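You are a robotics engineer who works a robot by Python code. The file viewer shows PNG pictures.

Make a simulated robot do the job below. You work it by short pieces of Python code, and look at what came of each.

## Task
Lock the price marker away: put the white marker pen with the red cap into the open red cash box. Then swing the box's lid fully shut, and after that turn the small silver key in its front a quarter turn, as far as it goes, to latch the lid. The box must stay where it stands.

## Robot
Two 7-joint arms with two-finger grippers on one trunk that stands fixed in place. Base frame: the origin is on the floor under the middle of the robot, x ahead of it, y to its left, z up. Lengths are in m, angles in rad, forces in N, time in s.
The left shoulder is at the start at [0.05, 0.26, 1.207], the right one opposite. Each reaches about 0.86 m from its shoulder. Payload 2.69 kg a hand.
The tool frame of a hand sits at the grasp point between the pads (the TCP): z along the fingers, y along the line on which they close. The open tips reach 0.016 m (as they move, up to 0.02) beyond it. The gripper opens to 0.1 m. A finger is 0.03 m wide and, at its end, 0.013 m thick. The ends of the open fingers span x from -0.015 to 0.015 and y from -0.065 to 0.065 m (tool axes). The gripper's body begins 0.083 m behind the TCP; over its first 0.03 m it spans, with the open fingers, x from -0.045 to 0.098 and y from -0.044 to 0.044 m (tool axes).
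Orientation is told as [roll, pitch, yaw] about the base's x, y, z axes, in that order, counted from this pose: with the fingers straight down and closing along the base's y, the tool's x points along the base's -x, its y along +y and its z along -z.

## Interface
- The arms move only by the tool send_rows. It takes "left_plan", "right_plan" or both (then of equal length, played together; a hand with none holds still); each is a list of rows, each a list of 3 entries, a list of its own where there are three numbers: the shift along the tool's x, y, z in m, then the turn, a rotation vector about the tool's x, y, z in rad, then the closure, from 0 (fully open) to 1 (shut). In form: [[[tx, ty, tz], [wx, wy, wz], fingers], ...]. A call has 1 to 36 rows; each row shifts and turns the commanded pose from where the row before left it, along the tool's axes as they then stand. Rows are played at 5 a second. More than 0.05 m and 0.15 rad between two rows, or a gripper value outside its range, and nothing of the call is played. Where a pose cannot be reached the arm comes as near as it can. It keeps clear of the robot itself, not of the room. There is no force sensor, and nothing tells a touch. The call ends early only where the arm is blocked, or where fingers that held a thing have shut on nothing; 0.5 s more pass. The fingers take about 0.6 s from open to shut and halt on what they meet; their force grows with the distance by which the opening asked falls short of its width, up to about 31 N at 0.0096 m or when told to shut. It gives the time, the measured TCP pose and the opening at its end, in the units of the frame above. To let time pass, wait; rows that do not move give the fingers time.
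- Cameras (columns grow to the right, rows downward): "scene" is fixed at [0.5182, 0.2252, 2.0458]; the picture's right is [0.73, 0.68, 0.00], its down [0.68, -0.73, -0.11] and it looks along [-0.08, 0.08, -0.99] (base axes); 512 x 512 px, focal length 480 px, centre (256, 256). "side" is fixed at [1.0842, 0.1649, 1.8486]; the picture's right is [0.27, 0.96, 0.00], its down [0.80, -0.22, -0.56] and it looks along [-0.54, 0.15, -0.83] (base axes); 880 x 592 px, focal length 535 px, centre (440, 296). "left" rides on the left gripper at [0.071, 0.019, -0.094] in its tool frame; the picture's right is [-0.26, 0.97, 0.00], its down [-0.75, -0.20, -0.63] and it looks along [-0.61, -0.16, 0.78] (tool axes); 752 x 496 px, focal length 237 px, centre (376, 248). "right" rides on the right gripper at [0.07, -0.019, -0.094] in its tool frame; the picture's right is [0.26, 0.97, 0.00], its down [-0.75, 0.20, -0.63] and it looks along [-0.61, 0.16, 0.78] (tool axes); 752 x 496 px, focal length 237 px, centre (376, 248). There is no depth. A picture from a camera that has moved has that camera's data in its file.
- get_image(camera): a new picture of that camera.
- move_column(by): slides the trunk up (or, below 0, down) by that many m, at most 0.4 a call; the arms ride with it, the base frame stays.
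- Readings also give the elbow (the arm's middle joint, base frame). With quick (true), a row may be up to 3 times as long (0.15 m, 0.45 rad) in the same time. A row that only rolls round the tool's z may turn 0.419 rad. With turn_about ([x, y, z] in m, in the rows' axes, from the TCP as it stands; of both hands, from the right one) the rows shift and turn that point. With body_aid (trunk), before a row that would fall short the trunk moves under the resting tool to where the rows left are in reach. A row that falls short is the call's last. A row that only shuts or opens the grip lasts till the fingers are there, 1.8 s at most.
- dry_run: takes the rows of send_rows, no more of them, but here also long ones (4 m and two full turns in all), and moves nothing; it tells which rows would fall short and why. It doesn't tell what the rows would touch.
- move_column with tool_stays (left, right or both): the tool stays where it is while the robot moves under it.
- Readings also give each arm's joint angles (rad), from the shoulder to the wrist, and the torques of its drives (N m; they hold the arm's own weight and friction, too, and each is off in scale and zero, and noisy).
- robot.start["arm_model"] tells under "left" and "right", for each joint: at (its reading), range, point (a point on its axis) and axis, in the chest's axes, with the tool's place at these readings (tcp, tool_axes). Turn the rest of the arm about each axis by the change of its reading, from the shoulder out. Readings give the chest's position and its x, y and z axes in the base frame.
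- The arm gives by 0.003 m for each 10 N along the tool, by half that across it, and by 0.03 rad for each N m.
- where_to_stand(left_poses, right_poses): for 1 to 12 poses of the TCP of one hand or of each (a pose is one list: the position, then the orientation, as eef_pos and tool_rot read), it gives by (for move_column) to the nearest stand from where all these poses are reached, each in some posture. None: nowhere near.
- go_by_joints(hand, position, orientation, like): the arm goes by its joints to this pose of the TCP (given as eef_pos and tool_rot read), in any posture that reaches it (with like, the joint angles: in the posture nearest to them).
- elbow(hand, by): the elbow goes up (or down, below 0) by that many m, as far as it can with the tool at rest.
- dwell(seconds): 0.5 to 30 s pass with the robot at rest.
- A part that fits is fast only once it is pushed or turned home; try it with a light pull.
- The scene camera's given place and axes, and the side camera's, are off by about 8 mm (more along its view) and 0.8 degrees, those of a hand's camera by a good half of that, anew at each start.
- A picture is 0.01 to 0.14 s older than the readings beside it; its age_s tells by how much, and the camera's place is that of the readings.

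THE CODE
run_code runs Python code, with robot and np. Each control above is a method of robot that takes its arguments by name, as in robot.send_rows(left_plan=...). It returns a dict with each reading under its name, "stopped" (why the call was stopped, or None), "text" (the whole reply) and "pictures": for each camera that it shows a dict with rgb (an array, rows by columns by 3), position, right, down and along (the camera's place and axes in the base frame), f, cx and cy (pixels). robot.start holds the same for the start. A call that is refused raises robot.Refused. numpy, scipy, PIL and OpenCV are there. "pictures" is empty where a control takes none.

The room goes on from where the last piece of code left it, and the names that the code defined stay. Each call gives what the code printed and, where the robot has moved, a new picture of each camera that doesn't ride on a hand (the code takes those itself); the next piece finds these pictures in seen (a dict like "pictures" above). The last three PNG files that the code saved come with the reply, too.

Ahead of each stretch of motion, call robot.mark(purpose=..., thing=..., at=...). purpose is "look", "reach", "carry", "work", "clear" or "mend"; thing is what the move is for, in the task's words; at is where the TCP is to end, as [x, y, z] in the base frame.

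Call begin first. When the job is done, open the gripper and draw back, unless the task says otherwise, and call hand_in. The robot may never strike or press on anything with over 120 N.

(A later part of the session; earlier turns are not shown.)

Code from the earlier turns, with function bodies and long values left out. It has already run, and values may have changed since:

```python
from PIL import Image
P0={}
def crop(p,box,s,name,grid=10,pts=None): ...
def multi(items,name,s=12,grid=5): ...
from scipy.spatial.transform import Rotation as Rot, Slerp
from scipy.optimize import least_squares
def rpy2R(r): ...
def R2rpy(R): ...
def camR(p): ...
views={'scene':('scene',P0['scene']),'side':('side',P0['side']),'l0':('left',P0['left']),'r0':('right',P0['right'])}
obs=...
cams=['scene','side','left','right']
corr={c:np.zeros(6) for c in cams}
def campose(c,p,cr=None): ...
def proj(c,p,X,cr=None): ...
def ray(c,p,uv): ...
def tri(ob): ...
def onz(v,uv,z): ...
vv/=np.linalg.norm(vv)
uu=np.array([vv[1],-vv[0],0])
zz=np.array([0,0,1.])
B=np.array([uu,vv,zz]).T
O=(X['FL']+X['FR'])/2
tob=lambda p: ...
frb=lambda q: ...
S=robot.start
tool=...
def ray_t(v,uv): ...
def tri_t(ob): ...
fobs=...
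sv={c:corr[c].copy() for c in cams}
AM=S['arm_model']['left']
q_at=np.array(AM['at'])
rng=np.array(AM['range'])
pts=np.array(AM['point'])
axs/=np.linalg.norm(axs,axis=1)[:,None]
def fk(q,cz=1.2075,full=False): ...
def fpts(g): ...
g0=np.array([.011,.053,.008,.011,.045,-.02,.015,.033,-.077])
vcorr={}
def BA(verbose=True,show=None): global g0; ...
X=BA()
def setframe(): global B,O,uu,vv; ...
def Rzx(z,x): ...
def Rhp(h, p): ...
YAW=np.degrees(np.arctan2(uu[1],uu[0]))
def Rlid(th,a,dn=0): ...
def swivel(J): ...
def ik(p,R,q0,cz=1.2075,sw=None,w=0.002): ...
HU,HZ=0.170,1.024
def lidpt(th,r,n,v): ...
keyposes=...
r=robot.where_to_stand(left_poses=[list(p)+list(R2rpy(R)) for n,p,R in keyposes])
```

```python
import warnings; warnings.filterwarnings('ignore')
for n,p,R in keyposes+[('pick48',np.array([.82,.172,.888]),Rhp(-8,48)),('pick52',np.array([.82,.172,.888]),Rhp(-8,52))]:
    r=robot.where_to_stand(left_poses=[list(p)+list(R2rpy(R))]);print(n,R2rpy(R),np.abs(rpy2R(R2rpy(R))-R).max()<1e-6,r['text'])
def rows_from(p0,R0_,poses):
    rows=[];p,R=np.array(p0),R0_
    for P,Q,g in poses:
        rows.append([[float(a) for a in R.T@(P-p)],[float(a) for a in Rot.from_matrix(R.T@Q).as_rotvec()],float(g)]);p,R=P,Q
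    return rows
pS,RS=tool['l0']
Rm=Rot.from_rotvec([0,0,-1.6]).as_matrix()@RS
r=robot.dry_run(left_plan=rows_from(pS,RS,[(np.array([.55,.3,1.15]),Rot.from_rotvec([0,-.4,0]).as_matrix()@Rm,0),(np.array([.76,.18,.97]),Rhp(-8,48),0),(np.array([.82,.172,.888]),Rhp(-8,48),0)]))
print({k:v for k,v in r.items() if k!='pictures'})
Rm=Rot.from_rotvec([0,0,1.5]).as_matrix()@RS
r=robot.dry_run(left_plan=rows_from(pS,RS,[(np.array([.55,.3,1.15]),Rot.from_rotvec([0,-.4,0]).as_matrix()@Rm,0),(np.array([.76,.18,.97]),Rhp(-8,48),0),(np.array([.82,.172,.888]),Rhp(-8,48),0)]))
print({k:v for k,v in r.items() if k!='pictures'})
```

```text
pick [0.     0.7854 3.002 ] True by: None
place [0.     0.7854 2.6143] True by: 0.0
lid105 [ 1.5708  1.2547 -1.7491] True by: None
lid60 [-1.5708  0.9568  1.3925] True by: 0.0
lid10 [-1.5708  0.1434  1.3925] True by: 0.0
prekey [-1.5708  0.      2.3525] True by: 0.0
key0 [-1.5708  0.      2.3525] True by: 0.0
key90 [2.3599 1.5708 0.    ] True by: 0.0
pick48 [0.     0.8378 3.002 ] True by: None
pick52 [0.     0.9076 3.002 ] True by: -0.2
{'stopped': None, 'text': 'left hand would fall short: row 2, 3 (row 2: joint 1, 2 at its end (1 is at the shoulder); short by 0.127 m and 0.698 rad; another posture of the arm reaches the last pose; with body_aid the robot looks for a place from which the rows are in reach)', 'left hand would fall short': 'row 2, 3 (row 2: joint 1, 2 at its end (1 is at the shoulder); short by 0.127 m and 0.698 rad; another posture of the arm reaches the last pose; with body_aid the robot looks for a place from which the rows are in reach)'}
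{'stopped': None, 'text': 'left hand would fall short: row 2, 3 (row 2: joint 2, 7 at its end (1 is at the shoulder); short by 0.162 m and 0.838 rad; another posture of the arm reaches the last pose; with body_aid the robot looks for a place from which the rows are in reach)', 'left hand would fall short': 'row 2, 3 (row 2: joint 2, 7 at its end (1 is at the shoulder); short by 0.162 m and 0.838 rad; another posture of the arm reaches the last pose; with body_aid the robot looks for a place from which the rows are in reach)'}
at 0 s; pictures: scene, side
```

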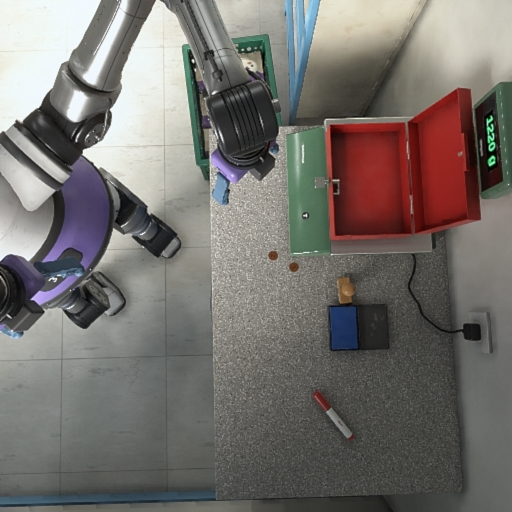

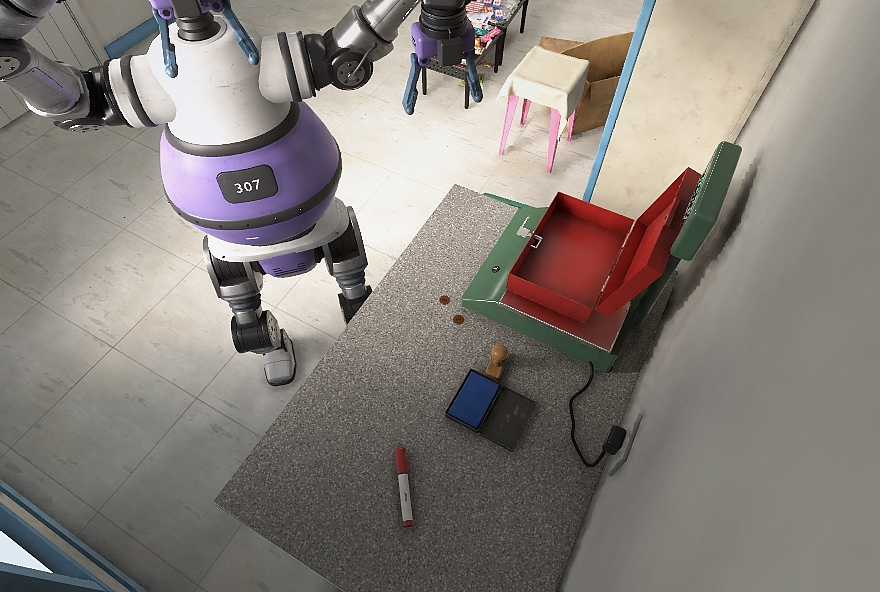

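```python
Fl=np.diag([-1.,-1,1])
for x,pit in [(.82,52),(.82,48),(.82,45),(.82,42),(.82,38)]:
    R=Rhp(-8,pit)@Fl;p=np.array([x,.172,.888]);w=p-.205*R[:,2]
    r=robot.dry_run(left_plan=rows_from(pS,RS,[(np.array([.55,.3,1.1]),Rhp(-8,30)@Fl,0),(np.array([.76,.18,.97]),R,0),(p,R,0)]))
    print(x,pit,np.linalg.norm(w-[.05,.26,1.2075]),r['text'])
for cz in (1.2075,1.1075):
    qg,e=ik(np.array([.74,.185,.985]),Rhp(-8,47),np.array([1.2,.4,-1.2,1,-1.8,.8,.2]),cz,-0.1);print(qg,e)
    for t in np.linspace(0,1,11):
        p,R,J,_=fk(q_at+(qg-q_at)*t,cz,True);print(round(t,1),p,R[:,2],'wrist',J[5],'elb',J[3])
```

```text
0.82 52 0.6432649930450745 left hand would fall short: row 2, 3 (row 2: joint 1, 2 at its end (1 is at the shoulder); short by 0.105 m and 0.14 rad; another posture of the arm reaches the last pose; with body_aid the robot looks for a place from which the rows are in reach)
0.82 48 0.6488738547883814 left hand would fall short: row 2, 3 (row 2: joint 1, 2 at its end (1 is at the shoulder); short by 0.108 m and 0.122 rad; another posture of the arm reaches the last pose; with body_aid the robot looks for a place from which the rows are in reach)
0.82 45 0.6538425184624826 left hand would fall short: row 2, 3 (row 2: joint 1, 2 at its end (1 is at the shoulder); short by 0.11 m and 0.105 rad; the last pose is in reach with the trunk moved by -0.05 m; with body_aid the robot looks for a place from which the rows are in reach)
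0.82 42 0.6594333393886396 left hand would fall short: row 2, 3 (row 2: joint 1, 2 at its end (1 is at the shoulder); short by 0.113 m and 0.087 rad; the last pose is in reach with the trunk moved by -0.05 m; with body_aid the robot looks for a place from which the rows are in reach)
0.82 38 0.667802015994741 left hand would fall short: row 2, 3 (row 2: joint 1, 2 at its end (1 is at the shoulder); short by 0.117 m and 0.07 rad; the last pose is in reach with the trunk moved by -0.1 m; with body_aid the robot looks for a place from which the rows are in reach)
[ 1.3617  0.5138 -1.4714  1.2506 -2.308   0.8672  0.8208] 4.683279676548399e-05
0.0 [0.3637 0.3767 1.3104] [-0.0032  0.0008 -1.    ] wrist [0.3644 0.3765 1.5154] elb [0.0796 0.4991 1.4339]
0.1 [0.4289 0.515  1.3033] [ 0.3801  0.1845 -0.9064] wrist [0.3511 0.4772 1.4891] elb [0.0533 0.5377 1.3869]
0.2 [0.4646 0.6449 1.2955] [ 0.5871  0.4296 -0.6861] wrist [0.3443 0.5568 1.4362] elb [0.0415 0.5664 1.3313]
0.3 [0.4922 0.7308 1.2806] [ 0.6835  0.602  -0.4129] wrist [0.3521 0.6074 1.3653] elb [0.046  0.5841 1.2727]
0.4 [0.5359 0.7513 1.2594] [ 0.7729  0.6187 -0.1412] wrist [0.3775 0.6245 1.2884] elb [0.0669 0.59   1.2166]
0.5 [0.6012 0.6988 1.2311] [0.8927 0.4458 0.0664] wrist [0.4182 0.6074 1.2174] elb [0.1022 0.5841 1.1686]
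0.6 [0.6694 0.5813 1.1904] [0.9845 0.1073 0.1384] wrist [0.4676 0.5592 1.162 ] elb [0.1484 0.5667 1.1329]
0.7 [0.7134 0.4292 1.1317] [ 0.96   -0.2791  0.0239] wrist [0.5166 0.4864 1.1268] elb [0.2006 0.5386 1.1127]
0.8 [0.7244 0.2916 1.0589] [ 0.8174 -0.5147 -0.2588] wrist [0.5568 0.3971 1.1119] elb [0.2536 0.5012 1.1091]
0.9 [0.7238 0.2101 0.9957] [ 0.6894 -0.4424 -0.5736] wrist [0.5824 0.3008 1.1133] elb [0.302  0.456  1.1216]
1.0 [0.74  0.185 0.985] [ 0.7241 -0.1019 -0.6821] wrist [0.5915 0.2059 1.1248] elb [0.3411 0.4048 1.1477]
[ 1.5311  0.5281 -1.4499  1.2846 -2.1538  1.0038  0.7457] 3.5279484632576866e-05
0.0 [0.3637 0.3767 1.2104] [-0.0032  0.0008 -1.    ] wrist [0.3644 0.3765 1.4154] elb [0.0796 0.4991 1.3339]
0.1 [0.4291 0.5099 1.2103] [ 0.4059  0.1675 -0.8984] wrist [0.3459 0.4755 1.3945] elb [0.0502 0.5374 1.2873]
0.2 [0.4665 0.6352 1.2119] [ 0.6373  0.397  -0.6604] wrist [0.3359 0.5538 1.3473] elb [0.037  0.566  1.2319]
0.3 [0.4956 0.7174 1.2078] [ 0.7458  0.5551 -0.3683] wrist [0.3428 0.6036 1.2833] elb [0.0421 0.5838 1.1738]
0.4 [0.5392 0.7348 1.1987] [ 0.8268  0.5569 -0.0788] wrist [0.3697 0.6206 1.2149] elb [0.0652 0.59   1.1195]
0.5 [0.6018 0.6795 1.1848] [0.9182 0.3681 0.1467] wrist [0.4136 0.604  1.1547] elb [0.1037 0.5846 1.075 ]
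0.6 [0.6661 0.5604 1.1595] [0.9724 0.017  0.2325] wrist [0.4667 0.5568 1.1119] elb [0.1533 0.5678 1.0452]
0.7 [0.7075 0.4087 1.1143] [ 0.9208 -0.3725  0.1153] wrist [0.5187 0.485  1.0906] elb [0.2083 0.5405 1.0329]
0.8 [0.7198 0.2743 1.0497] [ 0.7782 -0.5971 -0.1946] wrist [0.5603 0.3967 1.0896] elb [0.2624 0.5039 1.0388]
0.9 [0.7232 0.1992 0.9909] [ 0.6733 -0.4956 -0.5487] wrist [0.5851 0.3008 1.1034] elb [0.3096 0.4595 1.0617]
1.0 [0.74  0.185 0.985] [ 0.7242 -0.1019 -0.6821] wrist [0.5915 0.2059 1.1248] elb [0.3449 0.4091 1.0982]
at 0 s; pictures: scene, side
```

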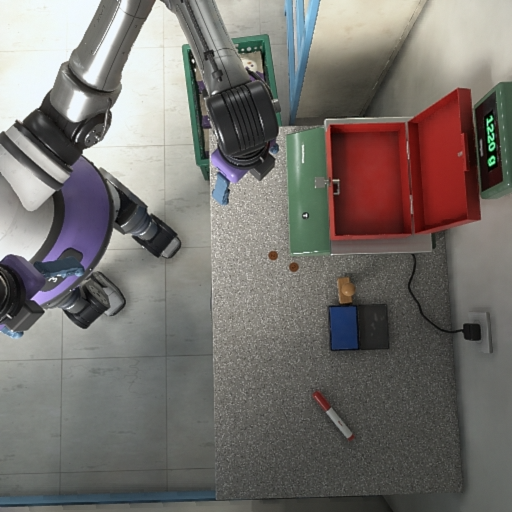

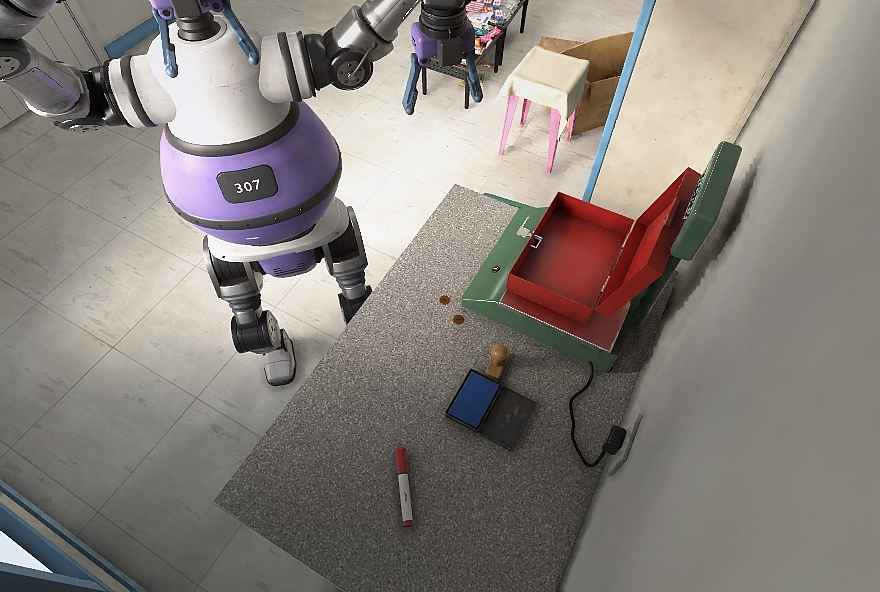

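```python
res=[]
for P in ([.60,.205,1.15],[.64,.20,1.15],[.68,.193,1.15],[.64,.2,1.20]):
  for pit in (46,60):
    for sw in (-.1,-.5,-.9):
        P=np.array(P);qg,e=ik(P,Rhp(-8,pit),np.array([1.0,.6,-.8,1.6,-1.8,1.1,.6]),1.2075,sw)
        tr=np.array([fk(q_at+(qg-q_at)*t)[0] for t in np.linspace(0,1,31)])
        d=(P-tr[0])/np.linalg.norm(P-tr[0]);dev=np.linalg.norm(np.cross(tr-tr[0],d),axis=1).max()
        print(P,pit,sw,np.round(qg,2),round(e,4),'dev',round(dev,3),'len',round(np.linalg.norm(np.diff(tr,axis=0),axis=1).sum(),2),'umax',round(max(tob(t)[0] for t in tr),3),'zmin',round(tr[:,2].min(),3))
```

```text
[0.6   0.205 1.15 ] 46 -0.1 [ 1.63  0.83 -1.39  1.89 -2.1   1.29  0.96] 0.0 dev 0.302 len 0.91 umax 0.108 zmin 1.143
[0.6   0.205 1.15 ] 46 -0.5 [ 1.24  0.7  -0.87  1.89 -2.3   1.55  0.77] 0.0 dev 0.294 len 0.87 umax 0.096 zmin 1.142
[0.6   0.205 1.15 ] 46 -0.9 [ 1.    0.45 -0.5   1.89 -2.55  1.76  0.52] 0.0 dev 0.292 len 0.85 umax 0.092 zmin 1.142
[0.6   0.205 1.15 ] 60 -0.1 [ 1.53  0.9  -1.38  2.03 -2.43  1.16  1.11] 0.0 dev 0.294 len 0.89 umax 0.1 zmin 1.135
[0.6   0.205 1.15 ] 60 -0.5 [ 1.1   0.75 -0.84  2.03 -2.55  1.37  0.84] 0.0 dev 0.285 len 0.85 umax 0.091 zmin 1.136
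[0.6   0.205 1.15 ] 60 -0.9 [ 0.85  0.49 -0.48  2.03 -2.71  1.54  0.54] 0.0 dev 0.283 len 0.83 umax 0.089 zmin 1.14
[0.64 0.2  1.15] 46 -0.1 [ 1.63  0.75 -1.4   1.72 -2.1   1.24  0.89] 0.0 dev 0.326 len 0.94 umax 0.13 zmin 1.143
[0.64 0.2  1.15] 46 -0.5 [ 1.28  0.63 -0.92  1.72 -2.31  1.48  0.71] 0.0 dev 0.319 len 0.9 umax 0.119 zmin 1.143
[0.64 0.2  1.15] 46 -0.9 [ 1.06  0.41 -0.54  1.72 -2.57  1.68  0.47] 0.0 dev 0.316 len 0.88 umax 0.113 zmin 1.143
[0.64 0.2  1.15] 60 -0.1 [ 1.54  0.82 -1.4   1.87 -2.42  1.1   1.06] 0.0 dev 0.318 len 0.92 umax 0.12 zmin 1.136
[0.64 0.2  1.15] 60 -0.5 [ 1.15  0.69 -0.89  1.87 -2.55  1.3   0.79] 0.0 dev 0.308 len 0.88 umax 0.112 zmin 1.138
[0.64 0.2  1.15] 60 -0.9 [ 0.91  0.45 -0.51  1.87 -2.72  1.46  0.51] 0.0 dev 0.305 len 0.86 umax 0.108 zmin 1.141
[0.68  0.193 1.15 ] 46 -0.1 [ 1.64  0.66 -1.42  1.55 -2.08  1.18  0.81] 0.0 dev 0.353 len 0.99 umax 0.155 zmin 1.143
[0.68  0.193 1.15 ] 46 -0.5 [ 1.33  0.56 -0.95  1.55 -2.32  1.41  0.64] 0.0 dev 0.345 len 0.95 umax 0.144 zmin 1.143
[0.68  0.193 1.15 ] 46 -0.9 [ 1.13  0.36 -0.57  1.54 -2.58  1.59  0.43] 0.0 dev 0.343 len 0.94 umax 0.137 zmin 1.143
[0.68  0.193 1.15 ] 60 -0.1 [ 1.55  0.74 -1.42  1.7  -2.4   1.04  1.01] 0.0 dev 0.342 len 0.96 umax 0.144 zmin 1.137
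[0.68  0.193 1.15 ] 60 -0.5 [ 1.21  0.62 -0.93  1.7  -2.54  1.23  0.75] 0.0 dev 0.333 len 0.92 umax 0.134 zmin 1.139
[0.68  0.193 1.15 ] 60 -0.9 [ 0.98  0.41 -0.55  1.7  -2.73  1.37  0.48] 0.0 dev 0.33 len 0.9 umax 0.13 zmin 1.142
[0.64 0.2  1.2 ] 46 -0.1 [ 1.74  0.73 -1.4   1.67 -2.    1.29  0.84] 0.0 dev 0.33 len 0.94 umax 0.129 zmin 1.192
[0.64 0.2  1.2 ] 46 -0.5 [ 1.4   0.61 -0.92  1.67 -2.24  1.54  0.69] 0.0 dev 0.324 len 0.9 umax 0.117 zmin 1.191
[0.64 0.2  1.2 ] 46 -0.9 [ 1.18  0.39 -0.54  1.67 -2.52  1.75  0.47] 0.0 dev 0.323 len 0.89 umax 0.111 zmin 1.19
[0.64 0.2  1.2 ] 60 -0.1 [ 1.65  0.81 -1.39  1.84 -2.3   1.15  1.01] 0.0 dev 0.318 len 0.91 umax 0.117 zmin 1.186
[0.64 0.2  1.2 ] 60 -0.5 [ 1.27  0.68 -0.88  1.84 -2.46  1.37  0.77] 0.0 dev 0.311 len 0.87 umax 0.107 zmin 1.186
[0.64 0.2  1.2 ] 60 -0.9 [ 1.04  0.44 -0.51  1.84 -2.66  1.54  0.5 ] 0.0 dev 0.308 len 0.85 umax 0.104 zmin 1.189
at 0 s; pictures: none, as the robot has not moved
```

```python
import time
Ks=[np.array([[0,-a[2],a[1]],[a[2],0,-a[0]],[-a[1],a[0],0]]) for a in axs];K2=[k@k for k in Ks]
TCP0=np.array(AM['tcp']);TA0=np.array(AM['tool_axes']).T;I3=np.eye(3)
def fk(q,cz=1.2075,full=False):
    R=I3;t=np.array([0,0,cz]);J=np.empty((7,3));Ax=np.empty((7,3));d=q-q_at;s=np.sin(d);c=1-np.cos(d)
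    for i in range(7):
        J[i]=R@pts[i]+t;Ax[i]=R@axs[i]
        R=R@(I3+s[i]*Ks[i]+c[i]*K2[i]);t=J[i]-R@pts[i]
    p=R@TCP0+t;Rt=R@TA0
    return (p,Rt,J,Ax) if full else (p,Rt)
def logR(R):
    w=np.array([R[2,1]-R[1,2],R[0,2]-R[2,0],R[1,0]-R[0,1]])/2;s=np.linalg.norm(w);c=(np.trace(R)-1)/2
    return w if s<1e-9 else w/s*np.arctan2(s,c)
def track(q,poses,cz=1.2075,sub=4):
    out=[];p0,Rp=fk(q,cz)
    for P,Q,*_ in poses:
        w=logR(Rp.T@Q)
        for k in range(1,sub+3):
            a=min(1,k/sub);Pt=p0+(P-p0)*a;Qt=Rp@Rot.from_rotvec(w*a).as_matrix()
            p,R,J,Ax=fk(q,cz,True);Jm=np.vstack([np.cross(Ax,p-J).T,.3*Ax.T]);e=np.concatenate([Pt-p,.3*logR(Qt@R.T)])
            for _ in range(2):
                dq=Jm.T@np.linalg.solve(Jm@Jm.T+1e-4*np.eye(6),e);bad=((q+dq>rng[:,1]-.03)&(dq>0))|((q+dq<rng[:,0]+.03)&(dq<0))
                if not bad.any():break
                Jm[:,bad]=0
            q=np.clip(q+dq,rng[:,0]+.03,rng[:,1]-.03)
        p,R=fk(q,cz);out.append((q.copy(),np.linalg.norm(P-p),np.linalg.norm(logR(Q@R.T))));p0,Rp=P,Q
    return out
Pg=np.array([.70,.19,1.15]);Rg=Rhp(-8,46)
N=16
qg,e=ik(Pg,Rg,np.array([1.0,.6,-.8,1.6,-1.8,1.1,.6]),1.2075,-.2)
def cost(x):
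    Q=np.vstack([q_at,x.reshape(-1,7)]);F=[fk(q) for q in Q];r=[np.diff(Q,axis=0).ravel()]
    r.append(8*np.diff([f[0] for f in F],axis=0).ravel())
    r.append(1.5*np.ravel([logR(F[i][1].T@F[i+1][1]) for i in range(N)]))
    r.append(100*(F[-1][0]-Pg));r.append(20*logR(F[-1][1].T@Rg))
    return np.concatenate(r)
t0=time.time()
x0=np.array([q_at+(qg-q_at)*t for t in np.linspace(0,1,N+1)[1:]]).ravel()
s=least_squares(cost,x0,bounds=(np.tile(rng[:,0]+.1,N),np.tile(rng[:,1]-.1,N)),max_nfev=40)
Qp=np.vstack([q_at,s.x.reshape(-1,7)]);print(time.time()-t0)
for q in Qp:
    p,R,J,_=fk(q,full=True);print(np.round(q,2),np.round(p,3),np.round(R[:,2],2),np.round(R[:,0],2),np.round(J[5],2))
from scipy.interpolate import CubicSpline
cs=CubicSpline(np.linspace(0,1,N+1),Qp)
path=[(*fk(cs(t)),.5) for t in np.linspace(0,1,33)[1:]]
rows=rows_from(pS,RS,path);print(max(np.linalg.norm(r[0]) for r in rows),max(np.linalg.norm(r[1]) for r in rows))
for o in track(q_at,path)[1::2]:print(np.round(o[0],2),round(o[1],3),round(o[2],3))
t0=time.time();print(robot.dry_run(left_plan=rows)['text'],time.time()-t0)
```

```text
2.273780584335327
[-0.05  2.3   0.5   1.72  2.38 -1.79  0.45] [0.364 0.377 1.31 ] [-0.  0. -1.] [-1.  0.  0.] [0.36 0.38 1.52]
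[ 0.04  2.25  0.46  1.89  2.18 -1.58  0.39] [0.384 0.38  1.291] [ 0.24  0.09 -0.97] [-0.96  0.15 -0.22] [0.34 0.36 1.49]
[ 0.12  2.19  0.39  2.05  1.96 -1.37  0.35] [0.405 0.381 1.273] [ 0.46  0.13 -0.88] [-0.86  0.31 -0.4 ] [0.31 0.35 1.45]
[ 0.2   2.11  0.28  2.2   1.71 -1.16  0.32] [0.427 0.381 1.257] [ 0.65  0.13 -0.75] [-0.7   0.48 -0.53] [0.29 0.35 1.41]
[ 0.28  2.04  0.12  2.31  1.41 -0.97  0.3 ] [0.447 0.378 1.243] [ 0.8   0.08 -0.6 ] [-0.51  0.63 -0.59] [0.28 0.36 1.37]
[ 0.35  1.96 -0.06  2.36  1.09 -0.79  0.29] [0.467 0.374 1.231] [ 0.89 -0.   -0.45] [-0.29  0.75 -0.59] [0.28 0.37 1.32]
[ 0.41  1.87 -0.26  2.37  0.74 -0.6   0.28] [0.485 0.367 1.219] [ 0.95 -0.11 -0.3 ] [-0.08  0.84 -0.54] [0.29 0.39 1.28]
[ 0.49  1.77 -0.45  2.32  0.4  -0.42  0.29] [0.501 0.36  1.208] [ 0.96 -0.23 -0.17] [ 0.13  0.89 -0.44] [0.3  0.41 1.24]
[ 0.59  1.67 -0.62  2.23  0.06 -0.24  0.31] [0.517 0.351 1.196] [ 0.93 -0.36 -0.07] [ 0.32  0.9  -0.3 ] [0.33 0.42 1.21]
[ 0.72  1.55 -0.77  2.12 -0.27 -0.06  0.36] [0.536 0.339 1.186] [ 0.88 -0.48 -0.02] [ 0.47  0.87 -0.13] [0.36 0.44 1.19]
[ 0.88  1.44 -0.9   1.99 -0.58  0.12  0.43] [0.557 0.325 1.176] [ 0.81 -0.58 -0.04] [0.58 0.81 0.07] [0.39 0.44 1.18]
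[ 1.05  1.33 -1.01  1.87 -0.88  0.3   0.51] [0.58  0.307 1.169] [ 0.75 -0.65 -0.12] [0.66 0.71 0.25] [0.43 0.44 1.19]
[ 1.21  1.21 -1.1   1.77 -1.15  0.47  0.59] [0.606 0.287 1.164] [ 0.7  -0.66 -0.25] [0.7  0.58 0.42] [0.46 0.42 1.22]
[ 1.36  1.09 -1.19  1.69 -1.4   0.64  0.66] [0.631 0.265 1.159] [ 0.68 -0.61 -0.41] [0.71 0.43 0.55] [0.49 0.39 1.24]
[ 1.49  0.95 -1.28  1.61 -1.64  0.81  0.72] [0.656 0.241 1.156] [ 0.68 -0.49 -0.55] [0.72 0.26 0.65] [0.52 0.34 1.27]
[ 1.6   0.79 -1.39  1.54 -1.85  0.97  0.76] [0.679 0.216 1.153] [ 0.69 -0.32 -0.65] [0.71 0.08 0.7 ] [0.54 0.28 1.29]
[ 1.69  0.62 -1.5   1.45 -2.03  1.12  0.79] [0.7  0.19 1.15] [ 0.71 -0.1  -0.69] [ 0.69 -0.1   0.72] [0.55 0.21 1.29]
0.01733240625297455 0.14661903661685158
[ 0.01  2.22  0.5   1.89  2.16 -1.6   0.41] 0.0 0.0
[ 0.07  2.12  0.48  2.05  1.92 -1.43  0.37] 0.0 0.0
[ 0.12  2.    0.42  2.2   1.64 -1.29  0.33] 0.0 0.0
[ 0.15  1.84  0.34  2.31  1.35 -1.17  0.26] 0.0 0.0
[ 0.19  1.61  0.25  2.36  1.08 -1.1   0.09] 0.0 0.0
[ 0.11  1.34  0.3   2.37  0.9  -1.01 -0.22] 0.0 0.0
[-0.01  1.23  0.32  2.32  0.86 -0.76 -0.51] 0.0 0.0
[-0.08  1.27  0.26  2.23  0.91 -0.45 -0.77] 0.0 0.0
[ 0.08  1.46 -0.07  2.12  0.96 -0.1  -0.93] 0.0 0.0
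[ 1.81  1.46 -1.89  1.99  0.46  0.11 -0.54] 0.0 0.0
[ 2.03  1.33 -2.14  1.87  0.16  0.21 -0.39] 0.0 0.0
[ 2.19  1.16 -2.32  1.77  0.    0.25 -0.31] 0.0 0.0
[ 2.31  0.94 -2.49  1.69 -0.09  0.25 -0.26] 0.0 0.0
[ 2.34  0.74 -2.54  1.61 -0.56  0.25  0.17] 0.0 0.0
[ 2.33  0.54 -2.54  1.54 -1.09  0.34  0.65] 0.0 0.0
[ 2.31  0.34 -2.53  1.45 -1.39  0.5   0.91] 0.0 0.0
every row is in reach 0.3809807300567627
at 0 s; pictures: scene, side
```

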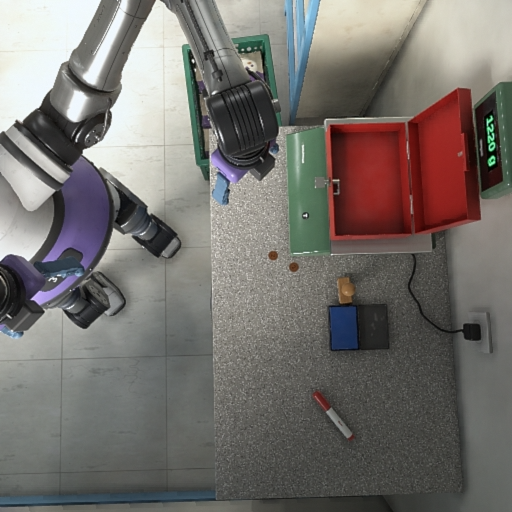

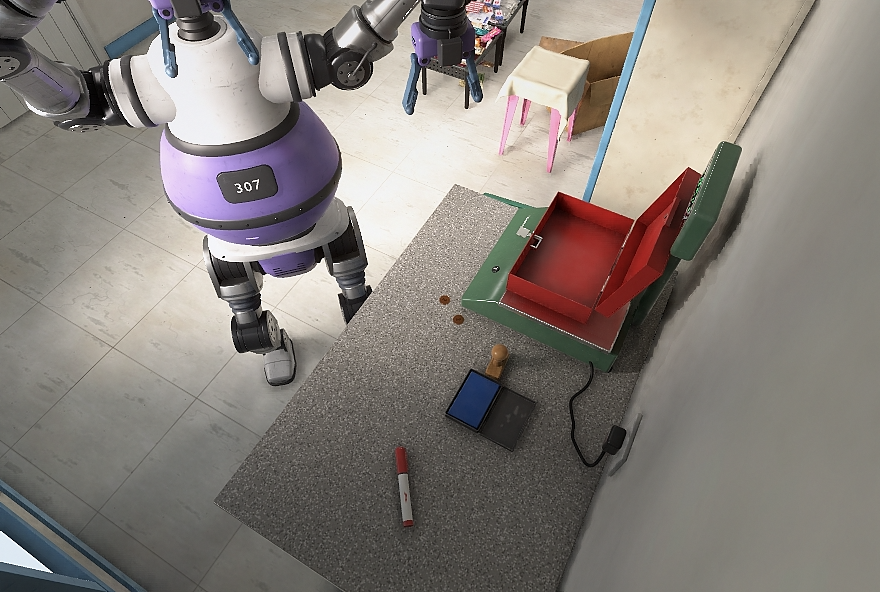

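```python
for roll in (0.5,1.0,2.0,3.0,-1,-2,-3):
    print(roll,robot.dry_run(left_plan=rows+[[[0,0,0],[0,0,roll],.5]])['text'][:150])
ext=[(np.array([.76,.18,.97]),Rhp(-8,50),.5),(np.array([.66,.35,1.12]),Rhp(-15,46),.5),(frb([.095,-.01,1.1]),Rhp(YAW-75,46),.5),(frb([.095,-.01,.995]),Rhp(YAW-75,46),.5)]
print(robot.dry_run(left_plan=rows_from(pS,RS,path+ext))['text'])
```

```text
0.5 every row is in reach
1.0 every row is in reach
2.0 every row is in reach
3.0 every row is in reach
-1 every row is in reach
-2 every row is in reach
-3 left hand would fall short: row 33 (row 33: joint 5, 7 at its end (1 is at the shoulder); short by 0.002 m and 0.157 rad; another posture of the arm r
every row is in reach
at 0 s; pictures: scene, side
```

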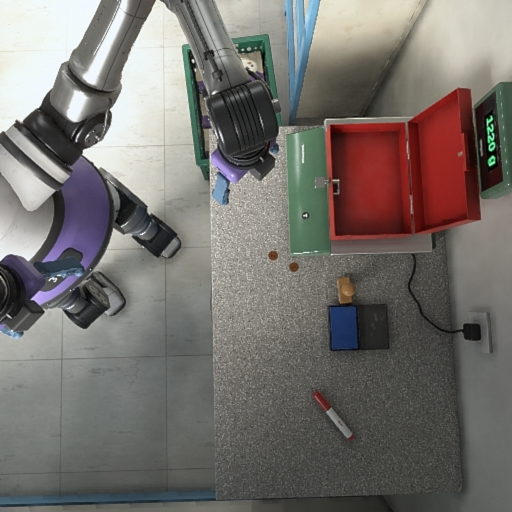

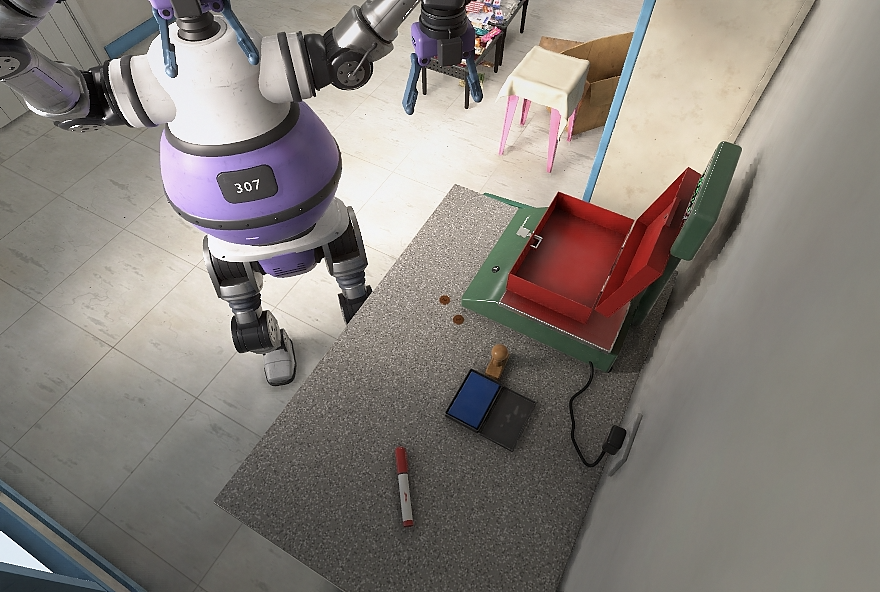

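```python
def show(r):
    global last
    last=r
    print('stopped',r['stopped'],'t',r['clock'])
    for k in ['left_eef_pos','left_tool_rot','left_finger_gap','left_joint angles','left_joint torques','left_elbow','chest position','right_eef_pos']: print(k,r.get(k))
    print('box frame',tob(r['left_eef_pos']),'| extra',[ (k,r[k]) for k in r if k not in S and k!='pictures'])
robot.mark(purpose='reach',thing='white marker pen with the red cap',at=[0.82,0.172,0.888])
r=robot.send_rows(left_plan=rows);show(r)
cmd=(Pg.copy(),Rg.copy())
print(r['pictures'].keys())
```

```text
stopped None t 7.4
left_eef_pos [0.6992, 0.1908, 1.1518]
left_tool_rot [-0.006, 0.801, 3.004]
left_finger_gap 0.0494
left_joint angles [1.859, 0.607, -1.747, 1.45, -1.913, 1.0, 0.857]
left_joint torques [18.37, -1.19, 8.08, -1.29, -0.47, -0.44, 0.07]
left_elbow [0.324, 0.4331, 1.2822]
chest position [-0.0002, -0.001, 1.2058]
right_eef_pos [0.3046, 0.0445, 1.4002]
box frame [-0.0768 -0.4282  1.1518] | extra [("left joints allow a turn about the tool's z of", [3.84, -2.269])]
dict_keys([])
at 7 s; pictures: scene, side
```

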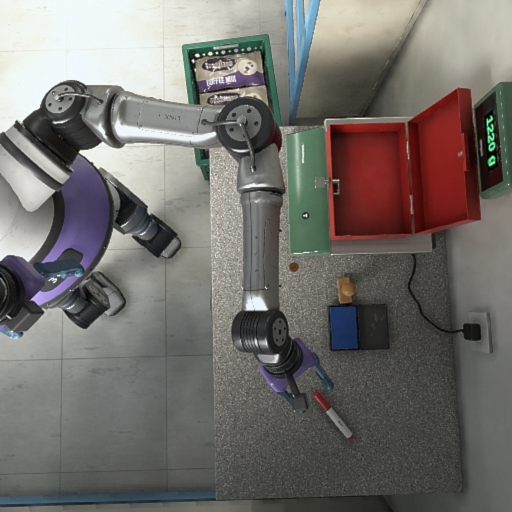

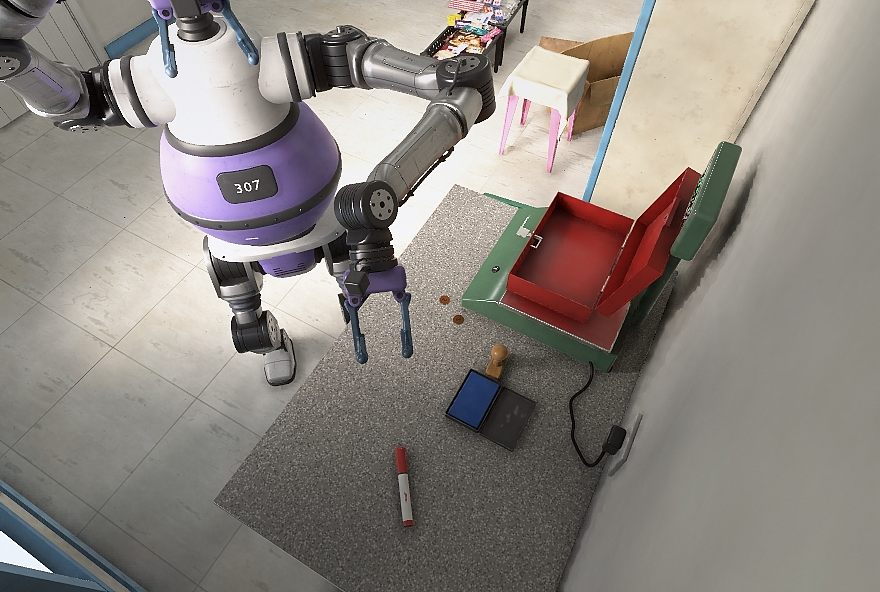

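```python
def snap(name,c='left'):
    r=robot.get_image(camera=c);p=r['pictures'][c];views[name]=(c,p)
    if c in('left','right'): tool[name]=(np.array(r[c+'_eef_pos']),rpy2R(r[c+'_tool_rot']))
    return p
p=snap('l1');Image.fromarray(p['rgb']).save('a.png')
p2=snap('r1','right');Image.fromarray(p2['rgb']).save('b.png')
crop(seen['side'],(325,230,435,375),7,'c.png')
views['side1']=('side',seen['side']);views['scene1']=('scene',seen['scene'])
for n in X:
    uv=proj('left',p,X[n])
    if 0<uv[0]<752 and 0<uv[1]<496: print(n,uv)
```

```text
Traceback (most recent call last):
  File "code18", line 6, in <module>
    p=snap('l1');Image.fromarray(p['rgb']).save('a.png')
  File "code18", line 4, in snap
    if c in('left','right'): tool[name]=(np.array(r[c+'_eef_pos']),rpy2R(r[c+'_tool_rot']))
                                                  ~^^^^^^^^^^^^^^
KeyError: 'left_eef_pos'
at 7 s; pictures: none, as the robot has not moved
```

```python
def snap(name,c='left'):
    r=robot.get_image(camera=c);p=r['pictures'][c];views[name]=(c,p)
    if c in('left','right'): tool[name]=(np.array(last[c+'_eef_pos']),rpy2R(last[c+'_tool_rot']))
    return p
p=snap('l1');Image.fromarray(p['rgb']).save('a.png')
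p2=snap('r1','right');Image.fromarray(p2['rgb']).save('b.png')
snap('side1','side');snap('scene1','scene')
crop(views['side1'][1],(325,230,435,375),7,'c.png')
for v in ('l0','l1'): print(tool[v][1].T@(views[v][1]['position']-tool[v][0]),tool[v][1].T@views[v][1]['along'])
for n in X:
    uv=proj('left',p,X[n])
    if 0<uv[0]<752 and 0<uv[1]<496: print(n,uv)
```

```text
[ 0.072   0.0189 -0.0956] [-0.6068 -0.1596  0.7786]
[ 0.0689  0.0196 -0.0954] [-0.6069 -0.1614  0.7781]
coin1 [358.8767 437.3892]
coin2 [340.6912 401.8142]
T [271.7182 490.1146]
FR [205.6848 484.2138]
BR [106.3221 393.1916]
FRb [243.1222 447.7597]
mj [395.6247 196.156 ]
mtail [386.2756 147.8501]
mcap [401.616  225.8557]
inkA [260.0448 285.1109]
inkB [287.2607 231.6421]
inkC [324.6933 325.6374]
inkD [353.2621 267.4227]
plFR [257.2089 421.2849]
at 7 s; pictures: a.png, b.png, c.png
```

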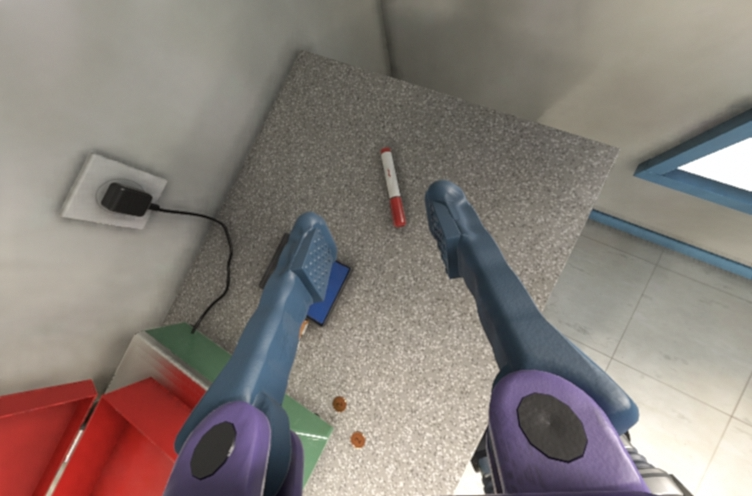

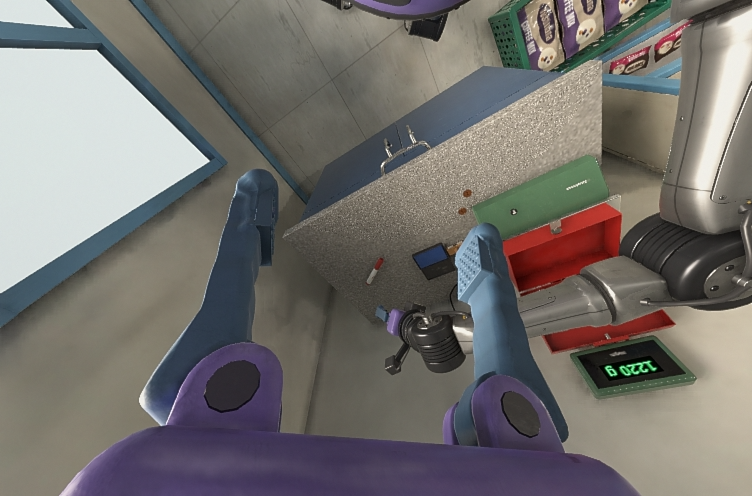

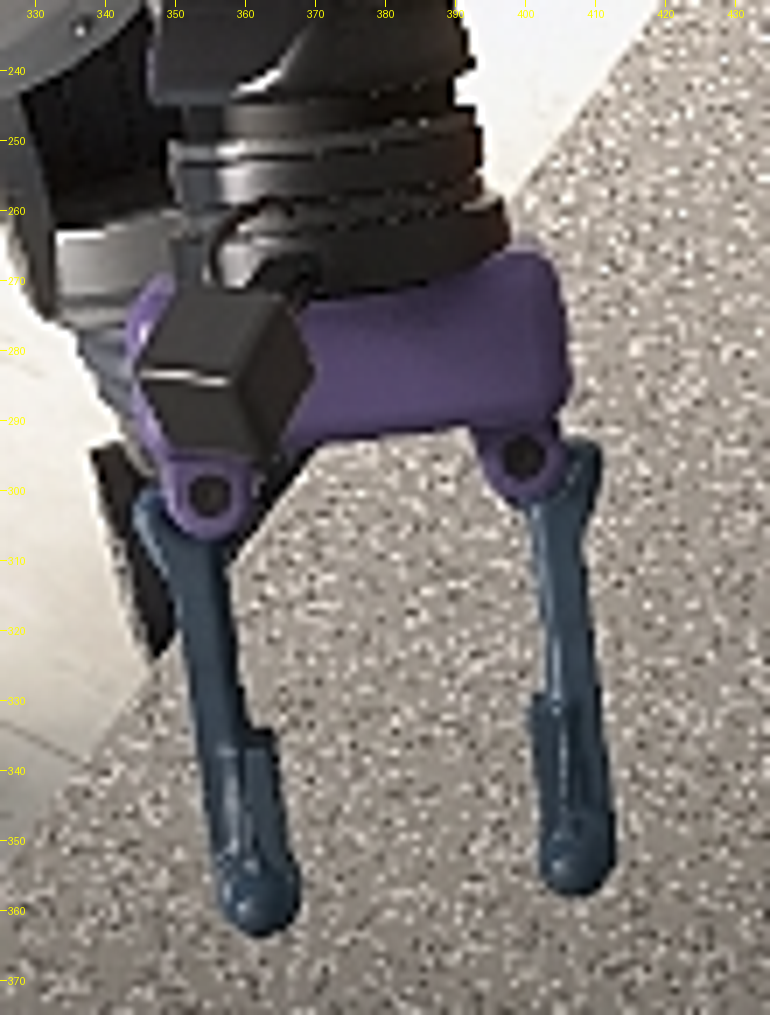

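```python
print(fk(np.array(last['left_joint angles']),0)[0]+last['chest position'])
multi([(p,(370,140,415,235)),(p,(320,385,375,455)),(p,(250,225,360,335))],'a.png',s=8,grid=10)
multi([(p,(70,320,220,440))],'b.png',s=7,grid=10)
multi([(P0['scene'],(305,385,360,445)),(P0['side'],(385,440,425,532))],'c.png',s=11,grid=5)
```

```text
[0.6992 0.1899 1.1513]
at 7 s; pictures: a.png, b.png, c.png
```

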